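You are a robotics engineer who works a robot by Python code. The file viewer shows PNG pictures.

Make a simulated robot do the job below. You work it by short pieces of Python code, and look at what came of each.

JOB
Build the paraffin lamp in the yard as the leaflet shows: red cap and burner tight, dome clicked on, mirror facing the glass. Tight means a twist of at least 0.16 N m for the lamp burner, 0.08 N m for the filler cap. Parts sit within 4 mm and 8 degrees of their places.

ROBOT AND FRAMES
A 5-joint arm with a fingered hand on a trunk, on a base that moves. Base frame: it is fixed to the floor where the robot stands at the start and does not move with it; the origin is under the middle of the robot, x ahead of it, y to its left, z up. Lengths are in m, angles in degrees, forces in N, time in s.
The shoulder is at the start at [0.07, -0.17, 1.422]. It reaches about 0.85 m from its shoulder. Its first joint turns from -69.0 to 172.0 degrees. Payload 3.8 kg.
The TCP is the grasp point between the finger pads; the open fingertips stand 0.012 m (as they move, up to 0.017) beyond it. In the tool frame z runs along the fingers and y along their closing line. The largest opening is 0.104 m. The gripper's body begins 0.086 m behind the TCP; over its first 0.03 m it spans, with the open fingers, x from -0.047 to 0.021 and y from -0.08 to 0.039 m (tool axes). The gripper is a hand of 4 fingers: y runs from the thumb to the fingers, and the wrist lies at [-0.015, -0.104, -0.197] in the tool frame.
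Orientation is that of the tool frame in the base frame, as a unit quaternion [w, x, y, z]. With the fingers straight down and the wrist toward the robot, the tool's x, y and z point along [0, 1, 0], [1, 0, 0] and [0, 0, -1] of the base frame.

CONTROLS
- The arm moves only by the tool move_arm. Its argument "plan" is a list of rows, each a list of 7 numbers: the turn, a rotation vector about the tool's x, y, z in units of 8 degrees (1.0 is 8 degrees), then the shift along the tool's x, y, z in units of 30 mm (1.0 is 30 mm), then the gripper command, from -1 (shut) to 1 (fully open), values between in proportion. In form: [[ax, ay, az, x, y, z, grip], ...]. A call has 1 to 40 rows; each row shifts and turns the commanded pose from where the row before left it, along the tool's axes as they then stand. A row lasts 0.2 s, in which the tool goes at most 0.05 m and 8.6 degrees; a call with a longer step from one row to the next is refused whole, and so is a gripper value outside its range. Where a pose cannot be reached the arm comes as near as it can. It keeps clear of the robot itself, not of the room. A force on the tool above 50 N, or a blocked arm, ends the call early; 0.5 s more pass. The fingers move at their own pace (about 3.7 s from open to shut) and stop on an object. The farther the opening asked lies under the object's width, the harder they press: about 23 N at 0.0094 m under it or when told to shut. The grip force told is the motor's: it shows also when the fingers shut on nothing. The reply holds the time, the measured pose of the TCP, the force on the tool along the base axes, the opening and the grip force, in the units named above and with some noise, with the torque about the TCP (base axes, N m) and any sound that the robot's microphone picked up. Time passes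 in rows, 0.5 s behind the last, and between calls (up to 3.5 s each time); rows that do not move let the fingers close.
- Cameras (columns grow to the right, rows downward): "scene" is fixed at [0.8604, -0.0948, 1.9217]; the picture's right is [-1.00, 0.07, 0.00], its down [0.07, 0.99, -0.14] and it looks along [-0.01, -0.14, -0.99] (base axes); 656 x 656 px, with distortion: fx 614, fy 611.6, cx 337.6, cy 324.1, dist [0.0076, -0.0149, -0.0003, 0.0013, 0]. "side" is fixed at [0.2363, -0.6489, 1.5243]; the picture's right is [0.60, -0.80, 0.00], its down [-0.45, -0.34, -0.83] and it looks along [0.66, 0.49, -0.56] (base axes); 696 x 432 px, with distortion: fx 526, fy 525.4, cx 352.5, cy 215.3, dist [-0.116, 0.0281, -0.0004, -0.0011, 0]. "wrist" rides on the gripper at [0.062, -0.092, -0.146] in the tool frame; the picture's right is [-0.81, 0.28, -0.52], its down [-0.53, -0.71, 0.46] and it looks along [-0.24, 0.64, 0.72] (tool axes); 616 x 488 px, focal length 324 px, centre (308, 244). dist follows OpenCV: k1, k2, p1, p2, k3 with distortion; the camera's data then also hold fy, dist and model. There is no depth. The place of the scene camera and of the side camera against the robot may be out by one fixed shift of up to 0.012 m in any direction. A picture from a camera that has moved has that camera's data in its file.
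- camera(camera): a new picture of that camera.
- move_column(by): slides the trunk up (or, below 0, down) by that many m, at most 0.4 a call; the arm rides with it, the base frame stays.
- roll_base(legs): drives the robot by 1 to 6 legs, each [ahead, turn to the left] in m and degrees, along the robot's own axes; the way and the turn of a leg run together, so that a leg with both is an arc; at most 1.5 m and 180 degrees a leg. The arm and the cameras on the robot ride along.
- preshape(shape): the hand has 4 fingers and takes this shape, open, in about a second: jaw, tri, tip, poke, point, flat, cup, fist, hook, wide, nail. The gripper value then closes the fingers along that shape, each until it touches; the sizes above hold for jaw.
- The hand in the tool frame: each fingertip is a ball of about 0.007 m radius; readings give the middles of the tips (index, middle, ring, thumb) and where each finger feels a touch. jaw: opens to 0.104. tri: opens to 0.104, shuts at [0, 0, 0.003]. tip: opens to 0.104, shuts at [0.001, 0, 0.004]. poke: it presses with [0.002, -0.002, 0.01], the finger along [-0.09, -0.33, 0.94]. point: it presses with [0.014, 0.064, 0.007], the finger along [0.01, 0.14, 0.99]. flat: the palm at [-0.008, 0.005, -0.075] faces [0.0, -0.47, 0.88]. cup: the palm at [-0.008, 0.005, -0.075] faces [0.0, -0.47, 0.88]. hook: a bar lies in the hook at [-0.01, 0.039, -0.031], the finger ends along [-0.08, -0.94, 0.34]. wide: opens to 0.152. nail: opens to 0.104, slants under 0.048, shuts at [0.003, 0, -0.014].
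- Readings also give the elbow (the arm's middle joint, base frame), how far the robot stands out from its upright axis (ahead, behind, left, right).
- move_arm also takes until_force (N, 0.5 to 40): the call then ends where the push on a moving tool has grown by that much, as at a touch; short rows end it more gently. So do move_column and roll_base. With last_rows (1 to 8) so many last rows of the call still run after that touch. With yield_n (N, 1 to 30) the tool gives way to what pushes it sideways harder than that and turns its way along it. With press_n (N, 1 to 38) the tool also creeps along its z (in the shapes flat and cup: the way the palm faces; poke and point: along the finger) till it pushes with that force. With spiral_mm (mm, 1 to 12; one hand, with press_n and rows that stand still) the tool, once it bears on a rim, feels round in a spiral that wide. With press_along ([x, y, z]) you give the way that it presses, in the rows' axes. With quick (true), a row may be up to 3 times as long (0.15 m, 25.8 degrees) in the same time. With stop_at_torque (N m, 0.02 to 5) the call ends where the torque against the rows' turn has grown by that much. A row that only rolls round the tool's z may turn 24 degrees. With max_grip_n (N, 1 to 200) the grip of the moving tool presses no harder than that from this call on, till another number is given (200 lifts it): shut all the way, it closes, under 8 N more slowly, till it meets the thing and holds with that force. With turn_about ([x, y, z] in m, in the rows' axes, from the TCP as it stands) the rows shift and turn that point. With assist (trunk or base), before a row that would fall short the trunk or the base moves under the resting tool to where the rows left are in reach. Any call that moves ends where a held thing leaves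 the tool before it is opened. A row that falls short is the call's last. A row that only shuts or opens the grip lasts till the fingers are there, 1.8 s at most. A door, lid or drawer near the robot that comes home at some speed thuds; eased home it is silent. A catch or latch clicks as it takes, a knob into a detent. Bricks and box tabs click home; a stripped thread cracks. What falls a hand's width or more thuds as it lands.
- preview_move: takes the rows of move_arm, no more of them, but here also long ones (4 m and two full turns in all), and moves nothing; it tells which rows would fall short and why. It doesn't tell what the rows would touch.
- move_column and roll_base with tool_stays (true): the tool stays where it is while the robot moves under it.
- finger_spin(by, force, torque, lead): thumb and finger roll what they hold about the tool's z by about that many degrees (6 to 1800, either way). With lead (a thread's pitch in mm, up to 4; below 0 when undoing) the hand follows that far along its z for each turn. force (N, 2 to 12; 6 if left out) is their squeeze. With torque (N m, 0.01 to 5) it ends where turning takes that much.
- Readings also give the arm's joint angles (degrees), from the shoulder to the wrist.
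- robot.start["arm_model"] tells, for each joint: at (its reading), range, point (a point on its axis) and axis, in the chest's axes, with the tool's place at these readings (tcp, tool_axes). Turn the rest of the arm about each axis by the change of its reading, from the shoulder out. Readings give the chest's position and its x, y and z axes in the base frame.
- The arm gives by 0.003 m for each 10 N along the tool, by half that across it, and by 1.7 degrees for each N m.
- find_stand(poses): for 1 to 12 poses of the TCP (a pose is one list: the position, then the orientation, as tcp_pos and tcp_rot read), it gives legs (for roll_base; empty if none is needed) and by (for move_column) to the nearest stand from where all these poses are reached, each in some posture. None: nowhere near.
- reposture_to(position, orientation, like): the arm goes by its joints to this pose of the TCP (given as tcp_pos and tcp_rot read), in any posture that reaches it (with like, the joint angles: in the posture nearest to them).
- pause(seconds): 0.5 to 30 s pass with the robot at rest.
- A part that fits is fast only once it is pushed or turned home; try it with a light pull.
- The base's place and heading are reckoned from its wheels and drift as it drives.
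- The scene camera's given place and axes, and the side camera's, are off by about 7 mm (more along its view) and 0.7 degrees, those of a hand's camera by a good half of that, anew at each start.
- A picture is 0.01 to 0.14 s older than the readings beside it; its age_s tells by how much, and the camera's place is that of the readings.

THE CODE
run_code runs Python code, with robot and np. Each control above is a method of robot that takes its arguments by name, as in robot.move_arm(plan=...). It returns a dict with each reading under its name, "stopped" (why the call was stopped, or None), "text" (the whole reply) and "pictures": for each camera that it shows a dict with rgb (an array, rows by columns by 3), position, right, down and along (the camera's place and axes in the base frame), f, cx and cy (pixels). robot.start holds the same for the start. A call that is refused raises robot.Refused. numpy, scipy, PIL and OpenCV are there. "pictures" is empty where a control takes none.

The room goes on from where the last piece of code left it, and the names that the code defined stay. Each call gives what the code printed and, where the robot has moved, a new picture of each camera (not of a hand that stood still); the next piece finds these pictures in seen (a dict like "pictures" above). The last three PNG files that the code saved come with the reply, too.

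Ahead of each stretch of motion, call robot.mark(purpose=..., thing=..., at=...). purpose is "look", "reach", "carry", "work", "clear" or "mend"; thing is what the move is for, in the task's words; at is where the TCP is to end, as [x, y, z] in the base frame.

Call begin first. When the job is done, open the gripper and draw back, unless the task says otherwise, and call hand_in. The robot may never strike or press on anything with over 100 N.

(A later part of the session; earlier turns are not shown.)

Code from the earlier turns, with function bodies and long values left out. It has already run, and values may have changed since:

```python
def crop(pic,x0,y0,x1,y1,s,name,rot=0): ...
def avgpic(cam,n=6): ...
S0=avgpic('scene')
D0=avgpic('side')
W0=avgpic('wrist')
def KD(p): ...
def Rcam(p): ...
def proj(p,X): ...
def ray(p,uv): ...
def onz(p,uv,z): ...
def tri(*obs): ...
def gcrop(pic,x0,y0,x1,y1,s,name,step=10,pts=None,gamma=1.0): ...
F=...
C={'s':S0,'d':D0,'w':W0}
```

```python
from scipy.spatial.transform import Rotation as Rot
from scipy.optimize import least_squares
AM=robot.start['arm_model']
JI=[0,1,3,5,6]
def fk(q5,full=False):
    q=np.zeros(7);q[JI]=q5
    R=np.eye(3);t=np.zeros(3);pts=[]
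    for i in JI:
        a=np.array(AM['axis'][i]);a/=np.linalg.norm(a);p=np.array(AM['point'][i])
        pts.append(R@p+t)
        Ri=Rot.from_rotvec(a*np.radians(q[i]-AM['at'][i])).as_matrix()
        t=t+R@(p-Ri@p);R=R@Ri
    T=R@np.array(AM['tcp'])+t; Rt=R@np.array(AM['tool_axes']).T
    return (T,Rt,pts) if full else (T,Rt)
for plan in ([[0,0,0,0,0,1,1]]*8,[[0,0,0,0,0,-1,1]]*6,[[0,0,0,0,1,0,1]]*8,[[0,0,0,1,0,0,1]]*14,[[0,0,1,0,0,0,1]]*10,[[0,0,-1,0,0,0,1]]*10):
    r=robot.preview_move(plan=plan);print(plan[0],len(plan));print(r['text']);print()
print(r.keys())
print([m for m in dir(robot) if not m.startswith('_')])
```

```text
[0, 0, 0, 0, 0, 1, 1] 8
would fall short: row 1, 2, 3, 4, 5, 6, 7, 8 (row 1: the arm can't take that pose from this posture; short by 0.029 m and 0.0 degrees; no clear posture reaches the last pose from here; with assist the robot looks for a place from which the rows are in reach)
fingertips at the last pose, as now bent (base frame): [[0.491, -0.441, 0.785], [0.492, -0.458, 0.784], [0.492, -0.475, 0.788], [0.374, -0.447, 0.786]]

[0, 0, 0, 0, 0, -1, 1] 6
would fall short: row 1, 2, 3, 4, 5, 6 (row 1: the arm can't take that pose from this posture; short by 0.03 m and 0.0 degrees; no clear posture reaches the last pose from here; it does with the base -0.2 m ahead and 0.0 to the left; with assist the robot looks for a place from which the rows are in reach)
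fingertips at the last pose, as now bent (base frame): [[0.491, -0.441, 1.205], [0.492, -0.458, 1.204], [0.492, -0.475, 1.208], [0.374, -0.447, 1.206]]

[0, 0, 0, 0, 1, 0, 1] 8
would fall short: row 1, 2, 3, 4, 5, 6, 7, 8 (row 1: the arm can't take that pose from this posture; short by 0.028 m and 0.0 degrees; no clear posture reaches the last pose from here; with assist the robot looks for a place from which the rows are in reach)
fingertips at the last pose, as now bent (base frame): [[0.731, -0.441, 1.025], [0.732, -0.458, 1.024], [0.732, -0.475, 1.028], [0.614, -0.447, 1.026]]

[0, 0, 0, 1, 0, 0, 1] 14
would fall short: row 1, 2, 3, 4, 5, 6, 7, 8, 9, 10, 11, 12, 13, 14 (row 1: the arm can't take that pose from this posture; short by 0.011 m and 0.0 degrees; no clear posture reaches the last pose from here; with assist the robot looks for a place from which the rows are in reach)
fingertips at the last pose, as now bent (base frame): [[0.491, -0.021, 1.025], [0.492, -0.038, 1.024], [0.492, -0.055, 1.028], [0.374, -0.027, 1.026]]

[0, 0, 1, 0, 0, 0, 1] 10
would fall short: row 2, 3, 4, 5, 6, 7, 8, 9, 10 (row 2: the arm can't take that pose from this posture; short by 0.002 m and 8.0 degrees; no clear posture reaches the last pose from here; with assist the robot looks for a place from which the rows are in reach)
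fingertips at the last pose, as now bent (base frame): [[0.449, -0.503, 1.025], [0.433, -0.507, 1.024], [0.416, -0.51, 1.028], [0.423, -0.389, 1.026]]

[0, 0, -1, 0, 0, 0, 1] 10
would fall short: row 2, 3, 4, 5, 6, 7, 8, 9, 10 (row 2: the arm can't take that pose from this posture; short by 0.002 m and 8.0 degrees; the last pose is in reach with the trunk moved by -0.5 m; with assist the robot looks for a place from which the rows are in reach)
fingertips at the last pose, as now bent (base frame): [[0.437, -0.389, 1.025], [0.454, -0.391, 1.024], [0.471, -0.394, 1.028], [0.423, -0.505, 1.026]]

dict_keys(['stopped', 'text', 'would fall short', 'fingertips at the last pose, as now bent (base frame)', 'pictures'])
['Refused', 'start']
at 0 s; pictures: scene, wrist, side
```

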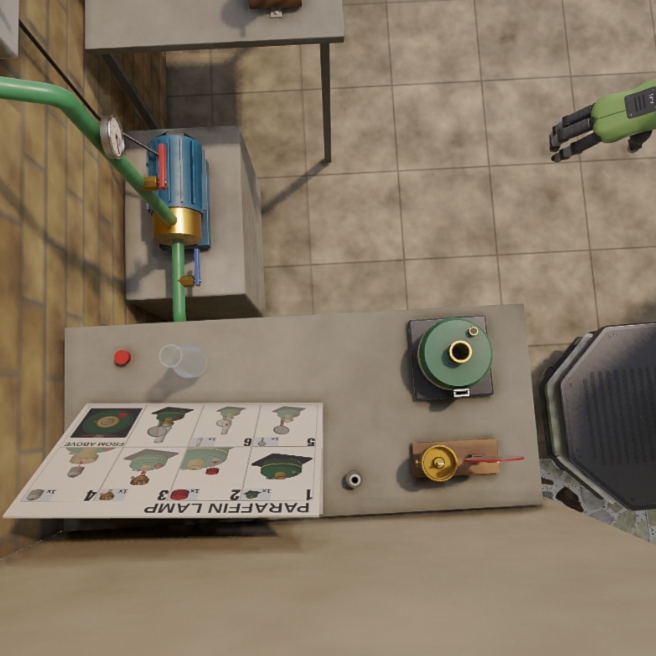

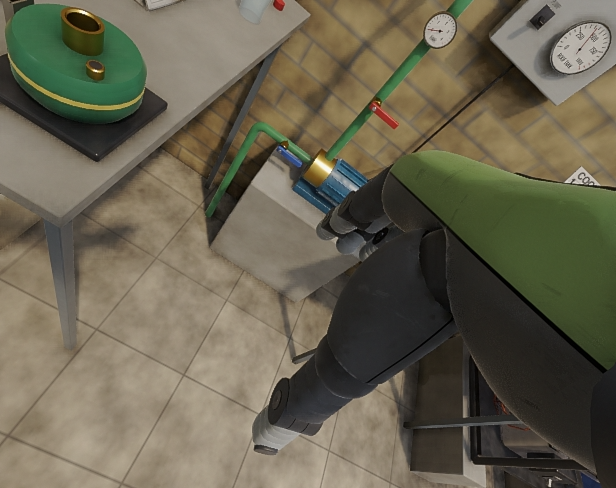

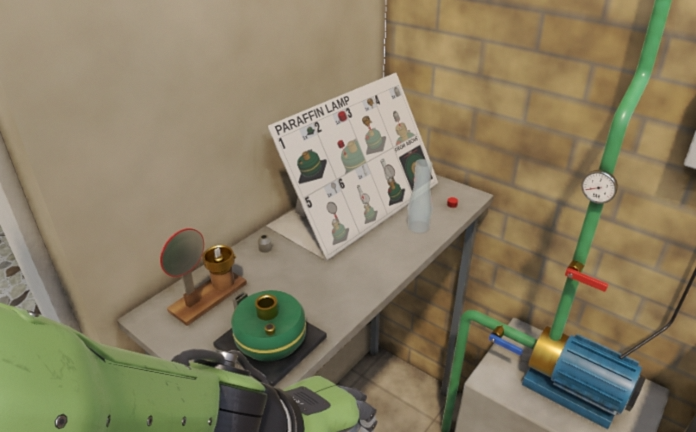

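```python
LO=np.array([AM['range'][i][0] for i in JI]);HI=np.array([AM['range'][i][1] for i in JI])
AX=[np.array(AM['axis'][i])/np.linalg.norm(AM['axis'][i]) for i in JI];PT=[np.array(AM['point'][i]) for i in JI];Q0=np.array([AM['at'][i] for i in JI])
u_,_,vt_=np.linalg.svd(np.array(AM['tool_axes']).T);RT0=u_@vt_;TCP0=np.array(AM['tcp'])
def rodr(a,th):
    K=np.array([[0,-a[2],a[1]],[a[2],0,-a[0]],[-a[1],a[0],0]]);return np.eye(3)+np.sin(th)*K+(1-np.cos(th))*K@K
def fk(q5,full=False):
    R=np.eye(3);t=np.zeros(3);pts=[]
    for a,p,d in zip(AX,PT,np.radians(np.array(q5)-Q0)):
        pts.append(R@p+t);Ri=rodr(a,d);t=t+R@(p-Ri@p);R=R@Ri
    T=R@TCP0+t;Rt=R@RT0
    return (T,Rt,pts) if full else (T,Rt)
def ikdown(p,q0,zdir=(0,0,-1)):
    zd=np.array(zdir,float)
    def f(q):
        T,R=fk(q);return np.r_[(T-p)*100,(R[:,2]-zd)*20]
    s=least_squares(f,np.clip(q0,LO+.01,HI-.01),bounds=(LO,HI),xtol=1e-10,ftol=1e-10,max_nfev=60)
    return s.x,np.linalg.norm(s.fun)
def yawof(R): return np.degrees(np.arctan2(R[1,1],R[0,1]))
for dz in(-0.5,-0.4,-0.3,-0.2,-0.1):
    print('dz',dz)
    for x in(0.35,0.45,0.55,0.65,0.72):
        row=[]
        for y in(0.1,0,-0.08,-0.154,-0.25,-0.35,-0.45,-0.55):
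            best=None
            for s in([20,0,70,-30,0],[0,40,80,-20,50],Q0):
                q,e=ikdown(np.array([x,y,dz]),np.array(s,float))
                if e<0.01: best=q;break
            row.append('      --      ' if best is None else '%5.0f(%3.0f,%3.0f)'%(yawof(fk(best)[1]),best[1],best[3]))
        print(x,' '.join(row))
print(ikdown(np.array([.55,-.154,-.35]),np.array([20,0,70,-30,0.])))
for nm,o in dict(blockNL=[(S0,(250,292)),(W0,(251,185))],gauge=[(S0,(112,136)),(D0,(599,186)),(W0,(440,30))],elbowpipe=[(D0,(470,316)),(W0,(258,128))],brass=[(S0,(177,225)),(D0,(549,353)),(W0,(320,170))],leafTR=[(S0,(3,517)),(D0,(396,73))],leafTL=[(S0,(319,517)),(D0,(268,125))],leafBL=[(S0,(323,403)),(D0,(327,259))],leafBR=[(S0,(86,403)),(D0,(437.5,182))],redlever=[(S0,(163,145)),(D0,(606,287)),(W0,(396,126))]).items():
    print(nm,*tri(*o))
for uv in[(262,178),(264,315),(328,161)]: print(uv,onz(S0,uv,0))
for uv in[(300,301),(210,246),(70,347)]: print(uv,onz(W0,uv,0))
for uv in[(541,378),(580,335),(545,440),(610,503),(656,322),(656,512)]: print(uv,onz(S0,uv,0.15),onz(S0,uv,0.3))
print('wall edge',onz(S0,(545,503),0.9),onz(S0,(656,545),1.25), onz(D0,(0,170),1.0),onz(D0,(75,340),0.6))
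```

```text
dz -0.5
0.35       --             --          12(-14,-63)     0( -0,-63)   -16( 18,-63)   -35( 34,-66)   -76( 39,-85)       --      
0.45       --          28(-20,-68)    13(-10,-67)     0( -0,-67)   -17( 13,-67)   -36( 25,-69)   -60( 33,-74)   -85( 37,-77)
0.55       --          25(-16,-63)    12( -8,-64)     0( -0,-64)   -16( 10,-64)   -32( 20,-64)   -49( 27,-63)   -62( 32,-55)
0.65    33(-19,-41)    21(-13,-51)    10( -6,-54)     0( -0,-55)   -13(  8,-54)   -27( 16,-51)   -38( 22,-41)       --      
0.72       --             --             --           0( -0,-35)       --             --             --             --      
dz -0.4
0.35       --             --          18(-17,-87)     0( -0,-86)   -23( 22,-88)   -57( 37,-100)    83(114, 52)       --      
0.45       --             --          17(-12,-88)     0( -0,-88)   -22( 16,-89)   -47( 29,-94)   -78( 36,-102)  -107( 40,-104)
0.55       --          30(-18,-83)    14( -9,-83)     0( -0,-83)   -19( 12,-84)   -39( 23,-85)   -58( 31,-85)   -72( 36,-79)
0.65    37(-22,-65)    24(-14,-71)    12( -7,-73)     0( -0,-74)   -15(  9,-74)   -31( 18,-72)   -44( 25,-67)   -49( 31,-48)
0.72       --          20(-12,-56)    10( -6,-61)     0( -0,-62)   -13(  8,-62)   -25( 15,-57)       --             --      
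dz -0.3
0.35       --             --             --             --             --             --             --             --      
0.45       --             --          21(-13,-111)     0( -0,-111)   -27( 17,-112)    66(124, 35)    65(119, 52)    37(111, 48)
0.55       --          34(-20,-101)    16(-10,-102)     0( -0,-102)   -21( 13,-103)   -43( 24,-103)   -64( 33,-102)   -77( 39,-96)
0.65       --          26(-15,-87)    13( -8,-89)     0( -0,-90)   -17( 10,-90)   -33( 19,-88)   -47( 27,-83)   -54( 33,-71)
0.72    30(-20,-64)    21(-13,-74)    10( -6,-77)     0( -0,-79)   -14(  8,-78)   -26( 16,-74)   -35( 23,-64)       --      
dz -0.2
0.35       --             --             --             --             --             --             --             --      
0.45       --             --             --             --          68(135, 30)       --             --          63(119, 80)
0.55       --             --             --             --             --          31(135, 22)   -64( 35,-115)   -76( 41,-106)
0.65       --          26(-16,-100)    13( -8,-103)     0( -0,-104)   -17( 10,-104)   -33( 20,-101)   -46( 28,-95)   -52( 34,-83)
0.72    30(-21,-77)    20(-14,-86)    10( -7,-90)     0( -0,-91)   -13(  9,-90)   -26( 17,-86)   -34( 24,-77)       --      
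dz -0.1
0.35       --             --             --          66(144, 24)       --             --             --             --      
0.45       --             --             --             --          75(140, 49)       --             --          71(124, 98)
0.55       --             --             --             --             --          44(138, 45)    43(132, 60)   -67( 42,-112)
0.65       --          24(-16,-109)    12( -8,-113)     0( -0,-114)   -16( 10,-113)   -30( 20,-110)   -41( 28,-102)   -45( 35,-88)
0.72    25(-21,-83)    18(-14,-94)     9( -7,-98)     0( -0,-100)   -12(  9,-99)   -23( 17,-94)   -29( 25,-82)       --      
(array([ 1.90224334e+01, -3.87275685e-02,  1.10724457e+02, -9.27471404e+01,
       -2.37170927e-02]), np.float64(5.525869948936052e-14))
blockNL [ 1.05313186 -0.38959046  0.45421235] [0.0018, 0.0018]
gauge [ 1.17455504 -0.5312797   1.02892586] [0.0031, 0.0057, 0.0038]
elbowpipe [ 1.21234095 -0.30872544  0.52339722] [0.0028, 0.0028]
brass [ 1.19785359 -0.53801602  0.54463592] [0.0064, 0.0098, 0.0056]
leafTR [1.30745009 0.01696854 1.08976781] [0.0013, 0.0013]
leafTL [0.89266611 0.0449281  1.09398919] [0.0023, 0.0023]
leafBL [ 0.88279473 -0.10413213  0.83790345] [0.0037, 0.0037]
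leafBR [ 1.29785961 -0.13219282  0.835771  ] [0.0038, 0.0038]
redlever [ 1.15093414 -0.604396    0.82909222] [0.0033, 0.0052, 0.0035]
(262, 178) [ 1.05569112e+00 -8.60275042e-01  2.22044605e-16]
(264, 315) [ 1.07274592 -0.40584022  0.        ]
(328, 161) [ 0.83669725 -0.90369448  0.        ]
(300, 301) [ 1.07387183 -0.83945071  0.        ]
(210, 246) [ 1.07813579 -0.3859901   0.        ]
(70, 347) [ 0.54124442 -0.21223886  0.        ]
(541, 378) [ 0.27145051 -0.14337719  0.15      ] [ 0.32131359 -0.13926443  0.3       ]
(580, 335) [ 0.14467666 -0.25990558  0.15      ] [ 0.20527298 -0.24592701  0.3       ]
(545, 440) [0.28026136 0.03238657 0.15      ] [0.32937848 0.02161839 0.3       ]
(610, 503) [0.11947643 0.21762298 0.15      ] [0.18220632 0.19117187 0.3       ]
(656, 322) [-0.07987359 -0.28277922  0.15      ] [-2.65850042e-04 -2.66864066e-01  3.00000000e-01]
(656, 512) [-0.00515048  0.25069709  0.15      ] [0.06813087 0.22144577 0.3       ]
wall edge [0.53742147 0.07828332 0.9       ] [0.53691725 0.06966873 1.25      ] [0.53567603 0.51692083 1.        ] [0.50271984 0.37314877 0.6       ]
at 0 s; pictures: none, as the robot has not moved
```

```python
def Rz(d): return Rot.from_euler('z',d,degrees=True).as_matrix()
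def allsol(p):
    out=[]
    for s in([20,0,70,-30,0],[0,40,80,-20,50],Q0,[60,40,60,-70,-50],[-30,80,50,0,80],[100,50,50,-60,-90],[0,70,30,-30,30],[-60,120,80,40,120]):
        q,e=ikdown(p,np.array(s,float))
        if e<0.01 and not any(np.abs(q-o).max()<1 for o in out): out.append(q)
    return out
cap=np.array([1.226,-0.209,0.84]);gl=np.array([1.102,-0.19,0.97])
for st in[(0.495,-0.6,90),(0.52,-0.6,80),(0.56,-0.6,90),(0.495,-0.6,70)]:
    print('stand',st)
    for nm,P in(('cap',cap),('glass',gl)):
        for h in(1.0,1.1,1.2,1.3,1.4):
            p=Rz(-st[2])@(P-np.array([st[0],st[1],h]))
            print('  ',nm,h,p.round(2),[(round(yawof(fk(q)[1])+st[2]),q.round().astype(int).tolist()) for q in allsol(p)])
```

```text
stand (0.495, -0.6, 90)
   cap 1.0 [ 0.39 -0.73 -0.16] [(-24, [52, 61, 55, -107, 65]), (93, [-52, 108, 21, 71, 106])]
   cap 1.1 [ 0.39 -0.73 -0.26] [(-34, [45, 57, 46, -99, 79]), (84, [-54, 104, 37, 49, 108])]
   cap 1.2 [ 0.39 -0.73 -0.36] [(-32, [41, 52, 35, -85, 83]), (52, [-66, 106, 54, 13, 139])]
   cap 1.3 [ 0.39 -0.73 -0.46] [(-15, [39, 48, 20, -58, 74])]
   cap 1.4 [ 0.39 -0.73 -0.56] []
   glass 1.0 [ 0.41 -0.61 -0.03] [(142, [-46, 121, 16, 108, 81])]
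   glass 1.1 [ 0.41 -0.61 -0.13] [(150, [-51, 117, 28, 98, 68])]
   glass 1.2 [ 0.41 -0.61 -0.23] [(141, [-53, 111, 43, 78, 70])]
   glass 1.3 [ 0.41 -0.61 -0.33] [(115, [-52, 103, 60, 45, 84])]
   glass 1.4 [ 0.41 -0.61 -0.43] [(-46, [30, 41, 52, -103, 108])]
stand (0.52, -0.6, 80)
   cap 1.0 [ 0.51 -0.63 -0.16] [(-6, [52, 49, 69, -106, 50]), (94, [-49, 119, 41, 58, 109])]
   cap 1.1 [ 0.51 -0.63 -0.26] [(-13, [42, 47, 65, -99, 63]), (78, [-54, 116, 56, 33, 118])]
   cap 1.2 [ 0.51 -0.63 -0.36] [(-11, [35, 43, 57, -85, 68])]
   cap 1.3 [ 0.51 -0.63 -0.46] [(0, [32, 39, 43, -63, 63])]
   cap 1.4 [ 0.51 -0.63 -0.56] []
   glass 1.0 [ 0.5  -0.5  -0.03] [(135, [-37, 131, 44, 86, 90])]
   glass 1.1 [ 0.5  -0.5  -0.13] [(136, [-42, 126, 54, 74, 83])]
   glass 1.2 [ 0.5  -0.5  -0.23] [(121, [-46, 120, 67, 51, 88])]
   glass 1.3 [ 0.5  -0.5  -0.33] [(-3, [25, 38, 89, -105, 69]), (83, [-52, 117, 84, 8, 114])]
   glass 1.4 [ 0.5  -0.5  -0.43] [(7, [17, 35, 81, -85, 66])]
stand (0.56, -0.6, 90)
   cap 1.0 [ 0.39 -0.67 -0.16] [(125, [-50, 110, 26, 86, 83])]
   cap 1.1 [ 0.39 -0.67 -0.26] [(115, [-52, 105, 41, 64, 85])]
   cap 1.2 [ 0.39 -0.67 -0.36] [(-52, [39, 48, 44, -105, 104]), (85, [-54, 99, 60, 27, 103])]
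   cap 1.3 [ 0.39 -0.67 -0.46] [(-36, [31, 44, 38, -84, 98])]
   cap 1.4 [ 0.39 -0.67 -0.56] [(-4, [25, 40, 27, -49, 78])]
   glass 1.0 [ 0.41 -0.54 -0.03] []
   glass 1.1 [ 0.41 -0.54 -0.13] []
   glass 1.2 [ 0.41 -0.54 -0.23] []
   glass 1.3 [ 0.41 -0.54 -0.33] [(140, [-54, 108, 65, 54, 67])]
   glass 1.4 [ 0.41 -0.54 -0.43] [(57, [-65, 110, 94, -24, 139])]
stand (0.495, -0.6, 70)
   cap 1.0 [ 0.62 -0.55 -0.16] [(13, [61, 37, 61, -94, 29]), (67, [-55, 134, 49, 38, 137])]
   cap 1.1 [ 0.62 -0.55 -0.26] [(9, [51, 36, 59, -85, 38]), (53, [-65, 135, 56, 20, 150])]
   cap 1.2 [ 0.62 -0.55 -0.36] [(11, [45, 34, 49, -70, 41])]
   cap 1.3 [ 0.62 -0.55 -0.46] [(18, [49, 30, 22, -43, 33])]
   cap 1.4 [ 0.62 -0.55 -0.56] []
   glass 1.0 [ 0.59 -0.43 -0.03] [(98, [-35, 140, 60, 57, 120])]
   glass 1.1 [ 0.59 -0.43 -0.13] [(20, [55, 31, 89, -114, 29]), (94, [-40, 136, 71, 40, 118])]
   glass 1.2 [ 0.59 -0.43 -0.23] [(17, [42, 30, 89, -104, 38]), (78, [-48, 135, 81, 16, 129])]
   glass 1.3 [ 0.59 -0.43 -0.33] [(18, [32, 28, 84, -91, 42]), (57, [-63, 141, 83, -5, 152])]
   glass 1.4 [ 0.59 -0.43 -0.43] [(23, [26, 26, 74, -73, 41])]
at 0 s; pictures: none, as the robot has not moved
```

```python
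def b1(P,st,h):
    p=Rz(-st[2])@(np.array(P)-np.array([st[0],st[1],h]))
    for s in([20,0,90,-70,0],[20,35,80,-85,60]):
        q,e=ikdown(p,np.array(s,float))
        if e<0.01 and q[1]<75: return (round(yawof(fk(q)[1])+st[2],1),q.round().astype(int).tolist())
def b2(P,st,h):
    p=Rz(-st[2])@(np.array(P)-np.array([st[0],st[1],h]))
    q,e=ikdown(p,np.array([-52,105,41,64,85.]))
    if e<0.01: return (round(yawof(fk(q)[1])+st[2],1),q.round().astype(int).tolist())
for st in[(0.50,-0.61,91),(0.515,-0.62,95),(0.535,-0.63,100)]:
    print(st)
    for nm,P,hs,f in(('cap',cap,(1.1,1.15,1.2),b2),('filler',(0.622,-0.2,0.92),(1.35,1.42),b1),('burner',(0.70,0.005,0.91),(1.35,1.42),b1),('neck hi',(0.65,-0.167,1.02),(1.35,1.42),b1),('dome',(0.837,0.028,0.855),(1.3,1.35),b1),
        ('holder',(0.627,0.001,0.99),(1.3,1.4,1.48),b1),('socket',(0.652,-0.105,1.05),(1.4,1.48),b1),('glass',gl,(1.42,1.48),b1),('glass hi',(0.65,-0.167,1.14),(1.48,),b1)):
        print('  ',nm,[(h,f(P,st,h)) for h in hs])
for q in(Q0,[-53,107,125,-13,107],[-45,120,115,-5,107],[-40,125,110,10,100],[-50,125,100,20,90]):
    T,R,pts=fk(np.array(q,float),True);print(q,T.round(3),np.hypot(*T[:2]).round(3),R[:,2].round(2),round(yawof(R)),pts[2].round(2),pts[3].round(2))
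for p in([.38,-.33,-.36],[.38,-.33,-.33],[.36,-.36,-.38],[.40,-.30,-.34]):
    print(p,[(round(yawof(fk(q)[1])),q.round().astype(int).tolist()) for q in allsol(np.array(p))])
o,v=ray(S0,(325,45));print(o+v*(-0.904-o[1])/v[1], onz(S0,(343,41),0.72),onz(S0,(275,5),0.8))
print(tri((S0,(62,95)),(D0,(625,108))),tri((S0,(0,88)),(D0,(645,75))))
```

```text
(0.5, -0.61, 91)
   cap [(1.1, (np.float64(85.2), [-54, 103, 37, 50, 108])), (1.15, (np.float64(73.2), [-57, 102, 46, 33, 117])), (1.2, (np.float64(52.8), [-66, 105, 54, 13, 139]))]
   filler [(1.35, (np.float64(96.3), [-10, -5, 128, -81, -8])), (1.42, (np.float64(95.4), [-13, -4, 116, -66, -7]))]
   burner [(1.35, (np.float64(81.7), [23, 6, 85, -71, 9])), (1.42, (np.float64(82.6), [21, 5, 73, -57, 8]))]
   neck hi [(1.35, (np.float64(90.1), [6, 1, 135, -104, 1])), (1.42, (np.float64(90.2), [-2, 1, 127, -88, 1]))]
   dome [(1.3, (np.float64(61.0), [29, 18, 70, -66, 26])), (1.35, (np.float64(63.0), [29, 16, 61, -56, 24]))]
   holder [(1.3, (np.float64(94.2), [31, -2, 100, -94, -3])), (1.4, (np.float64(93.8), [24, -2, 90, -77, -3])), (1.48, (np.float64(93.5), [21, -2, 77, -62, -2]))]
   socket [(1.4, (np.float64(89.5), [12, 1, 121, -96, 2])), (1.48, (np.float64(89.7), [5, 1, 112, -80, 2]))]
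   glass [(1.42, (np.float64(-39.2), [27, 41, 52, -98, 105])), (1.48, (np.float64(-17.8), [19, 39, 54, -80, 93]))]
   glass hi [(1.48, (np.float64(90.1), [5, 1, 134, -102, 1]))]
(0.515, -0.62, 95)
   cap [(1.1, (np.float64(93.6), [-53, 100, 32, 57, 101])), (1.15, (np.float64(83.5), [-54, 97, 41, 42, 107])), (1.2, (np.float64(65.0), [-59, 98, 51, 21, 123]))]
   filler [(1.35, (np.float64(97.3), [-10, -2, 128, -81, -3])), (1.42, (np.float64(96.9), [-13, -2, 116, -66, -3]))]
   burner [(1.35, (np.float64(81.0), [22, 9, 86, -72, 13])), (1.42, (np.float64(82.4), [21, 8, 73, -58, 12]))]
   neck hi [(1.35, (np.float64(89.8), [6, 4, 135, -104, 6])), (1.42, (np.float64(90.5), [-3, 3, 127, -88, 6]))]
   dome [(1.3, (np.float64(59.6), [27, 20, 72, -68, 31])), (1.35, (np.float64(62.1), [27, 19, 62, -57, 29]))]
   holder [(1.3, (np.float64(92.8), [31, 1, 100, -94, 2])), (1.4, (np.float64(93.0), [23, 1, 90, -77, 2])), (1.48, (np.float64(93.2), [21, 1, 78, -62, 2]))]
   socket [(1.4, (np.float64(88.7), [12, 4, 121, -96, 7])), (1.48, (np.float64(89.6), [5, 4, 112, -80, 6]))]
   glass [(1.42, (np.float64(-62.1), [40, 42, 30, -99, 122])), (1.48, (np.float64(-37.7), [26, 40, 40, -86, 108]))]
   glass hi [(1.48, (np.float64(89.9), [4, 4, 134, -102, 6]))]
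(0.535, -0.63, 100)
   cap [(1.1, (np.float64(103.5), [-53, 96, 25, 67, 93])), (1.15, (np.float64(95.5), [-53, 93, 34, 54, 96])), (1.2, (np.float64(81.7), [-54, 90, 43, 36, 105]))]
   filler [(1.35, (np.float64(98.7), [-10, 1, 128, -81, 2])), (1.42, (np.float64(98.9), [-13, 1, 116, -66, 2]))]
   burner [(1.35, (np.float64(80.0), [21, 12, 87, -72, 19])), (1.42, (np.float64(82.0), [19, 11, 74, -59, 18]))]
   neck hi [(1.35, (np.float64(89.5), [5, 7, 136, -105, 12])), (1.42, (np.float64(91.1), [-3, 7, 128, -88, 12]))]
   dome [(1.3, (np.float64(57.5), [25, 24, 73, -70, 38])), (1.35, (np.float64(60.6), [25, 23, 64, -59, 35]))]
   holder [(1.3, (np.float64(91.1), [30, 5, 101, -94, 8])), (1.4, (np.float64(92.0), [23, 5, 91, -77, 8])), (1.48, (np.float64(92.9), [20, 4, 78, -62, 7]))]
   socket [(1.4, (np.float64(87.9), [11, 8, 122, -97, 13])), (1.48, (np.float64(89.6), [4, 7, 112, -80, 12]))]
   glass [(1.42, (np.float64(-73.6), [49, 45, 10, -94, 130])), (1.48, (np.float64(-55.9), [39, 41, 16, -84, 121]))]
   glass hi [(1.48, (np.float64(89.7), [4, 7, 135, -102, 12]))]
[-53.   106.83 102.83 -12.83 106.84] [ 0.433 -0.447 -0.394] 0.622 [ 0. -0. -1.] 0 [ 0.17 -0.49  0.04] [ 0.33 -0.46 -0.2 ]
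[-53, 107, 125, -13, 107] [ 0.355 -0.269 -0.378] 0.446 [-0.14  0.27 -0.95] 13 [ 0.17 -0.49  0.04] [ 0.28 -0.36 -0.19]
[-45, 120, 115, -5, 107] [ 0.456 -0.312 -0.317] 0.553 [-0.02  0.09 -1.  ] 22 [ 0.21 -0.46  0.1 ] [ 0.37 -0.38 -0.12]
[-40, 125, 110, 10, 100] [ 0.478 -0.304 -0.27 ] 0.567 [-0.    0.06 -1.  ] 37 [ 0.22 -0.45  0.13] [ 0.4  -0.39 -0.08]
[-50, 125, 100, 20, 90] [ 0.454 -0.35  -0.327] 0.573 [-0.11 -0.02 -0.99] 45 [ 0.24 -0.45  0.1 ] [ 0.41 -0.43 -0.12]
[0.38, -0.33, -0.36] [(-53, [-6, 32, 135, -108, 63])]
[0.38, -0.33, -0.33] []
[0.36, -0.36, -0.38] [(-65, [-10, 36, 132, -109, 76])]
[0.4, -0.3, -0.34] [(-43, [-1, 27, 136, -109, 50]), (71, [-50, 122, 109, 23, 64])]
[ 0.83354229 -0.904       0.64666836] [ 0.79663246 -0.86391394  0.72      ] [ 0.93032933 -0.8993166   0.8       ]
(array([ 1.19074273, -0.52604621,  1.17675861]), [0.0041, 0.0041]) (array([ 1.25519117, -0.52858645,  1.2158224 ]), [0.0133, 0.0133])
at 0 s; pictures: none, as the robot has not moved
```

```python
ST={'r':robot.start}
def q2R(q): return Rot.from_quat([q[1],q[2],q[3],q[0]]).as_matrix()
def R2q(R): x,y,z,w=Rot.from_matrix(R).as_quat();return [float(w),float(x),float(y),float(z)]
def upd(r,show=True):
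    if 'joint angles' in r: ST['r']=r
    if show: print(r['text'] if show=='all' else brief(r))
    return r
def brief(r):
    skip=('stands out','chest axes','elbow','trunk travel','fingertips:','shape:')
    return ' | '.join(l for l in r['text'].split('\n') if not l.startswith(skip))
def qnow(): return np.array(ST['r']['joint angles'],float)[JI]
def chest():
    r=ST['r'];R=np.array(r['chest axes']).T;u,_,vt=np.linalg.svd(R);return np.array(r['chest position']),u@vt
def gv(w): return float(np.clip(2*w/0.104-1,-1,1))
def rows_from(poses,g):
    rows=[]
    for i,((p0,R0),(p1,R1)) in enumerate(zip(poses[:-1],poses[1:])):
        rv=Rot.from_matrix(R0.T@R1).as_rotvec(degrees=True)/8; d=R0.T@(p1-p0)/0.03
        rows.append([*map(float,rv),*map(float,d),float(g[i] if hasattr(g,'__len__') else g)])
    return rows
def sprof(n,a=0.3):
    t=(np.arange(n)+.5)/n; v=np.minimum(1,np.minimum(t,1-t)/a+0.05); return np.r_[0,np.cumsum(v)/v.sum()]
def retime(qs,vmax=0.035,wmax=6.5,nmin=3):
    qs=np.array(qs);P=[fk(q) for q in qs]
    c=[max(np.linalg.norm(b[0]-a[0])/vmax,np.degrees(Rot.from_matrix(a[1].T@b[1]).magnitude())/wmax,1e-9) for a,b in zip(P[:-1],P[1:])]
    c=np.r_[0,np.cumsum(c)];n=max(nmin,int(np.ceil(c[-1]+min(3,0.5*c[-1]))))
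    s=sprof(n,min(0.35,3/n))*c[-1]
    return np.array([np.interp(s,c,qs[:,j]) for j in range(5)]).T
def jline(qa,qb,n=30): return [qa+(np.array(qb)-qa)*t for t in np.linspace(0,1,n)]
def simlegs(legs,s=(0,0,0)):
    x,y,h=s;tr=[]
    for a,t in legs:
        for i in range(50):
            h+=t/100;x+=a/50*np.cos(np.radians(h));y+=a/50*np.sin(np.radians(h));h+=t/100;tr.append((x,y,h))
    return np.array(tr)
def mk(p): return [[0.05,-70],[p[0],0],[p[1],70],[0.03,95]]
s=least_squares(lambda p:simlegs(mk(p))[-1,:2]-[0.512,-0.615],[.4,.4]);LEGS=[[round(float(a),3),b] for a,b in mk(s.x)];tr=simlegs(LEGS);print(LEGS,tr[49::50].round(3))
print('corner',np.hypot(tr[:,0]-.506,tr[:,1]+.255).min(),'other table',np.hypot(tr[:,0]-.79,tr[:,1]+.87).min())
QT=np.array([-50,114,119,-4,100.])
T,R,pts=fk(QT,True);print(T,np.hypot(*T[:2]),R[:,2],yawof(R))
tips=np.array([Rz(h)@(T+R@[0,.04,0])+[x,y,1.42] for x,y,h in tr]);print('gauge',np.hypot(tips[:,0]-1.175,tips[:,1]+.53).min(),tips.min(0),tips.max(0))
qs=retime(jline(qnow(),QT));rows=rows_from([fk(q) for q in qs],gv(0.05));print(len(rows),robot.preview_move(plan=rows)['text'])
```

```text
[[0.05, -70], [0.412, 0], [0.409, 70], [0.03, 95]] [[ 3.80e-02 -2.70e-02 -7.00e+01]
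 [ 1.79e-01 -4.14e-01 -7.00e+01]
 [ 4.94e-01 -6.34e-01  0.00e+00]
 [ 5.12e-01 -6.15e-01  9.50e+01]]
corner 0.3597388656625875 other table 0.3718036233918228
[ 0.39398194 -0.28828234 -0.35833046] 0.4881889792906181 [-0.1124266   0.15342505 -0.98174386] 25.95746385756408
gauge 0.16866709517717582 [-0.06895283 -1.04222493  1.06028792] [ 1.01191725 -0.16279937  1.06028792]
8 every row is in reach
fingertips at the last pose, as now bent (base frame): [[0.443, -0.257, 1.06], [0.451, -0.272, 1.056], [0.459, -0.287, 1.057], [0.341, -0.314, 1.064]]
at 0 s; pictures: scene, wrist, side
```

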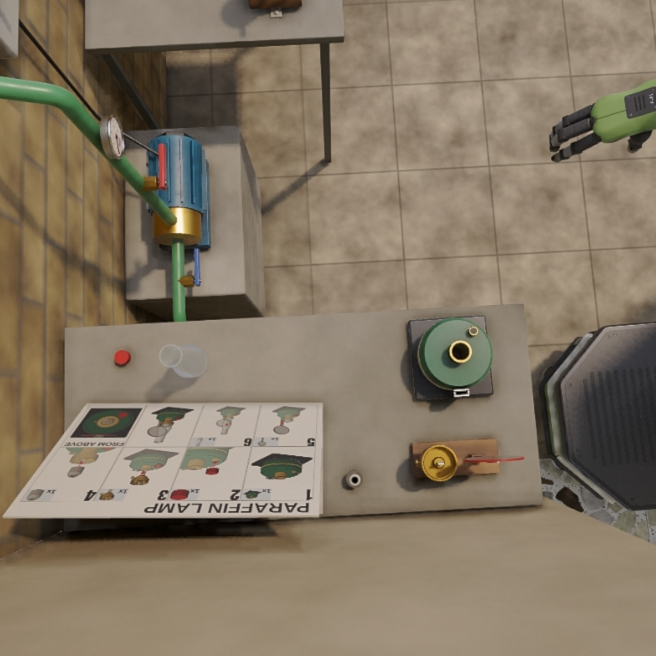

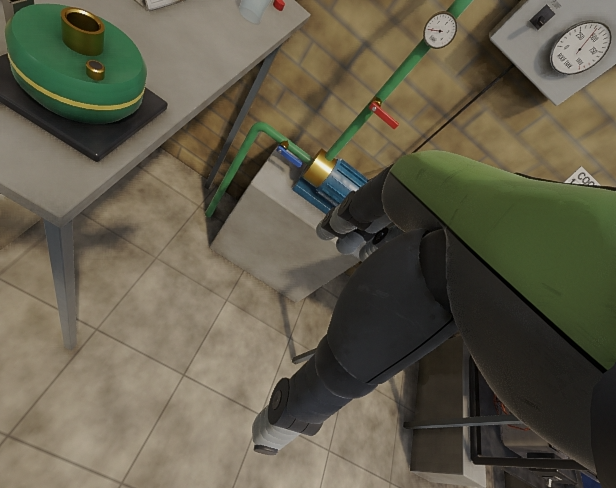

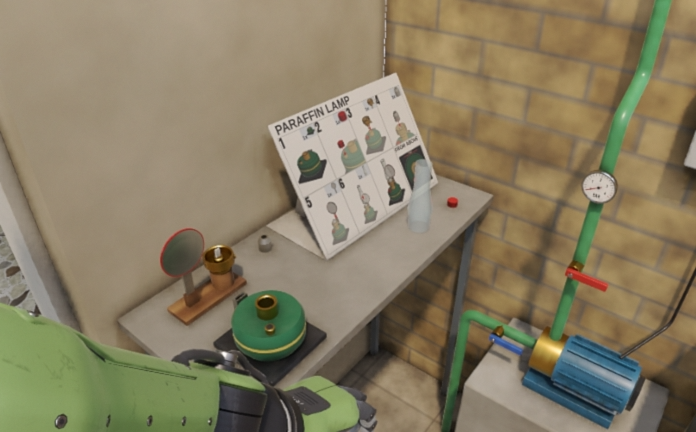

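```python
robot.mark(purpose="reach",thing="red filler cap",at=[0.394,-0.288,1.064])
upd(robot.preshape(shape='tip'),'all')
r=upd(robot.move_arm(plan=rows),'all')
W1=avgpic('wrist');S1=avgpic('scene',3);D1=avgpic('side',3);R1=r
print({a:b for a,b in W1.items() if a!='rgb'})
print(robot.camera(camera='wrist')['text'])
gcrop(W1,0,0,616,488,2,'a.png',step=50)
```

```text
t: 0.9
tcp_pos: [0.4331, -0.4472, 1.0289]
tcp_rot: [0.0, 0.707, 0.707, 0.0]
wrist_force: [0.6, 0.6, 0.8]
ft_torque: [0.01, 0.0, -0.01]
finger_gap: 0.1034
gripper_force: 0.0
shape: tip
fingertips: [[0.0005, 0.0573, 0.0027], [-0.0088, -0.004, -0.0417], [-0.0249, -0.0072, -0.0498], [0.0, -0.06, 0.0021]]
joint angles: [-53.0, 106.8, 0.0, 102.8, 0.0, -12.9, 106.8]
elbow: [0.165, -0.494, 1.4587]
trunk travel left (down, up): [-0.874, 0.066]
robot x, y, heading: [-0.0003, -0.0027, -0.1]
stands out: [0.5, 0.272, 0.309, 0.562]
chest position: [-0.0002, -0.0003, 1.4206]
chest axes: [[1.0, 0.0, 0.0], [0.0, 1.0, 0.0003], [0.0, -0.0003, 1.0]]
t: 3.1
tcp_pos: [0.3941, -0.2886, 1.0636]
tcp_rot: [-0.09, 0.529, 0.843, 0.036]
wrist_force: [-0.3, 0.3, 0.3]
ft_torque: [0.01, 0.0, -0.02]
finger_gap: 0.05
gripper_force: 0.0
shape: tip
fingertips: [[-0.0004, 0.0321, 0.004], [-0.0095, -0.0046, -0.0472], [-0.025, -0.0067, -0.0551], [-0.0003, -0.0328, 0.0033]]
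joint angles: [-50.0, 114.1, 0.0, 118.8, 0.0, -3.6, 100.2]
elbow: [0.1952, -0.4789, 1.4905]
joints allow a turn about the tool's z of: [0.0, 0.0]
trunk travel left (down, up): [-0.874, 0.066]
robot x, y, heading: [-0.0003, -0.0027, -0.1]
stands out: [0.455, 0.272, 0.309, 0.557]
chest position: [-0.0002, -0.0003, 1.4206]
chest axes: [[1.0, 0.0, 0.0], [0.0, 1.0, 0.0003], [0.0, -0.0003, 1.0]]
{'position': array([ 0.3025, -0.2986,  1.2232]), 'right': array([ 0.6493, -0.6793,  0.3421]), 'down': array([-0.4685, -0.7115, -0.5238]), 'along': array([ 0.5993,  0.1798, -0.7801]), 'f': 323.6, 'cx': 308.0, 'cy': 244.0, 'age_s': 0.022}
taken
at 3 s; pictures: scene, wrist, side, a.png
```

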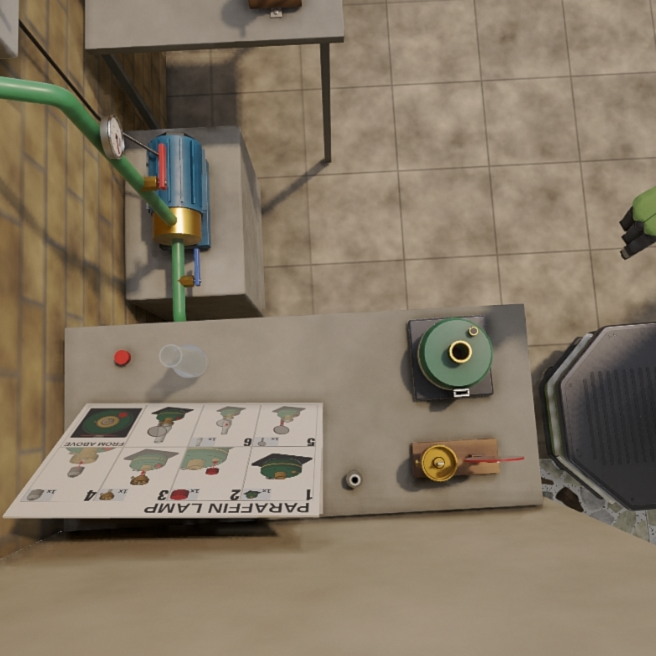

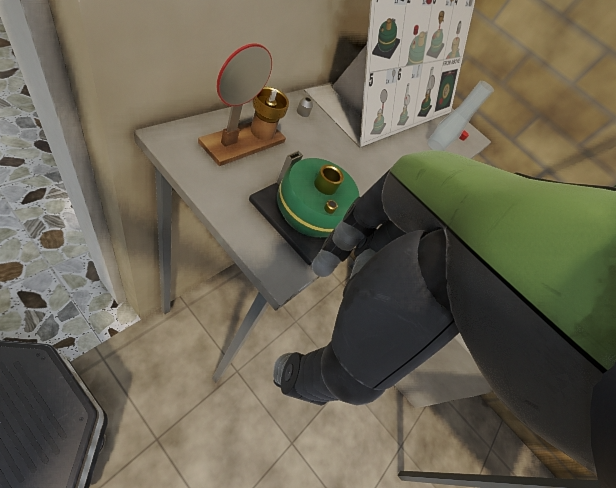

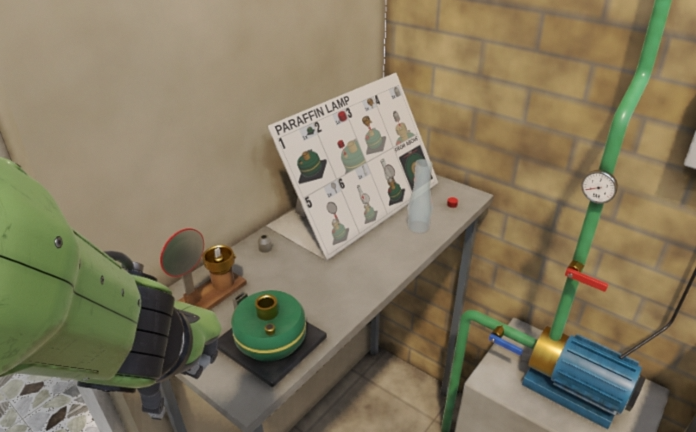

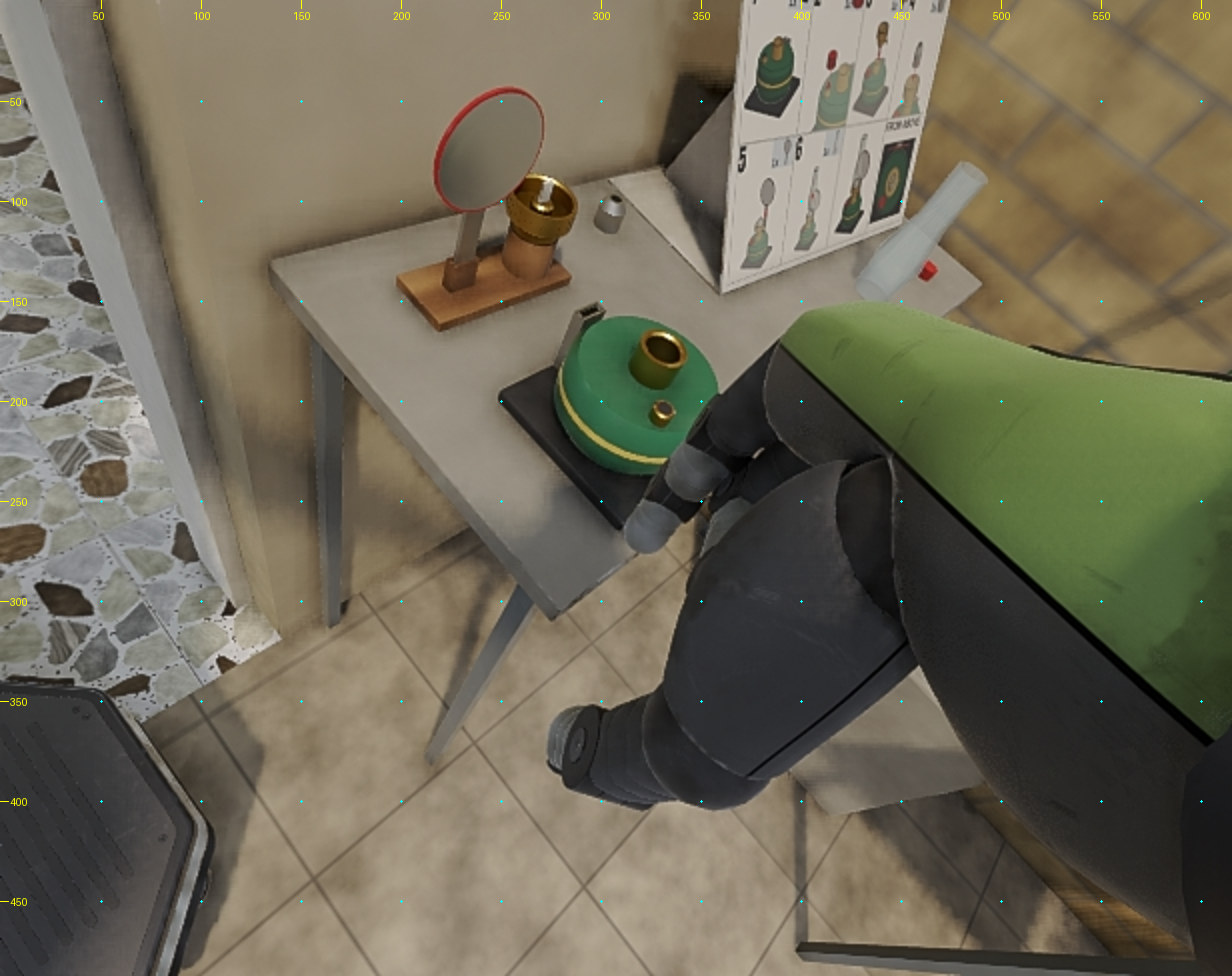

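```python
gcrop(W1,190,35,325,170,8,'a.png')
gcrop(W1,240,135,375,320,6,'b.png')
gcrop(W1,415,70,505,160,10,'c.png')
```

```text
at 3 s; pictures: a.png, b.png, c.png
```

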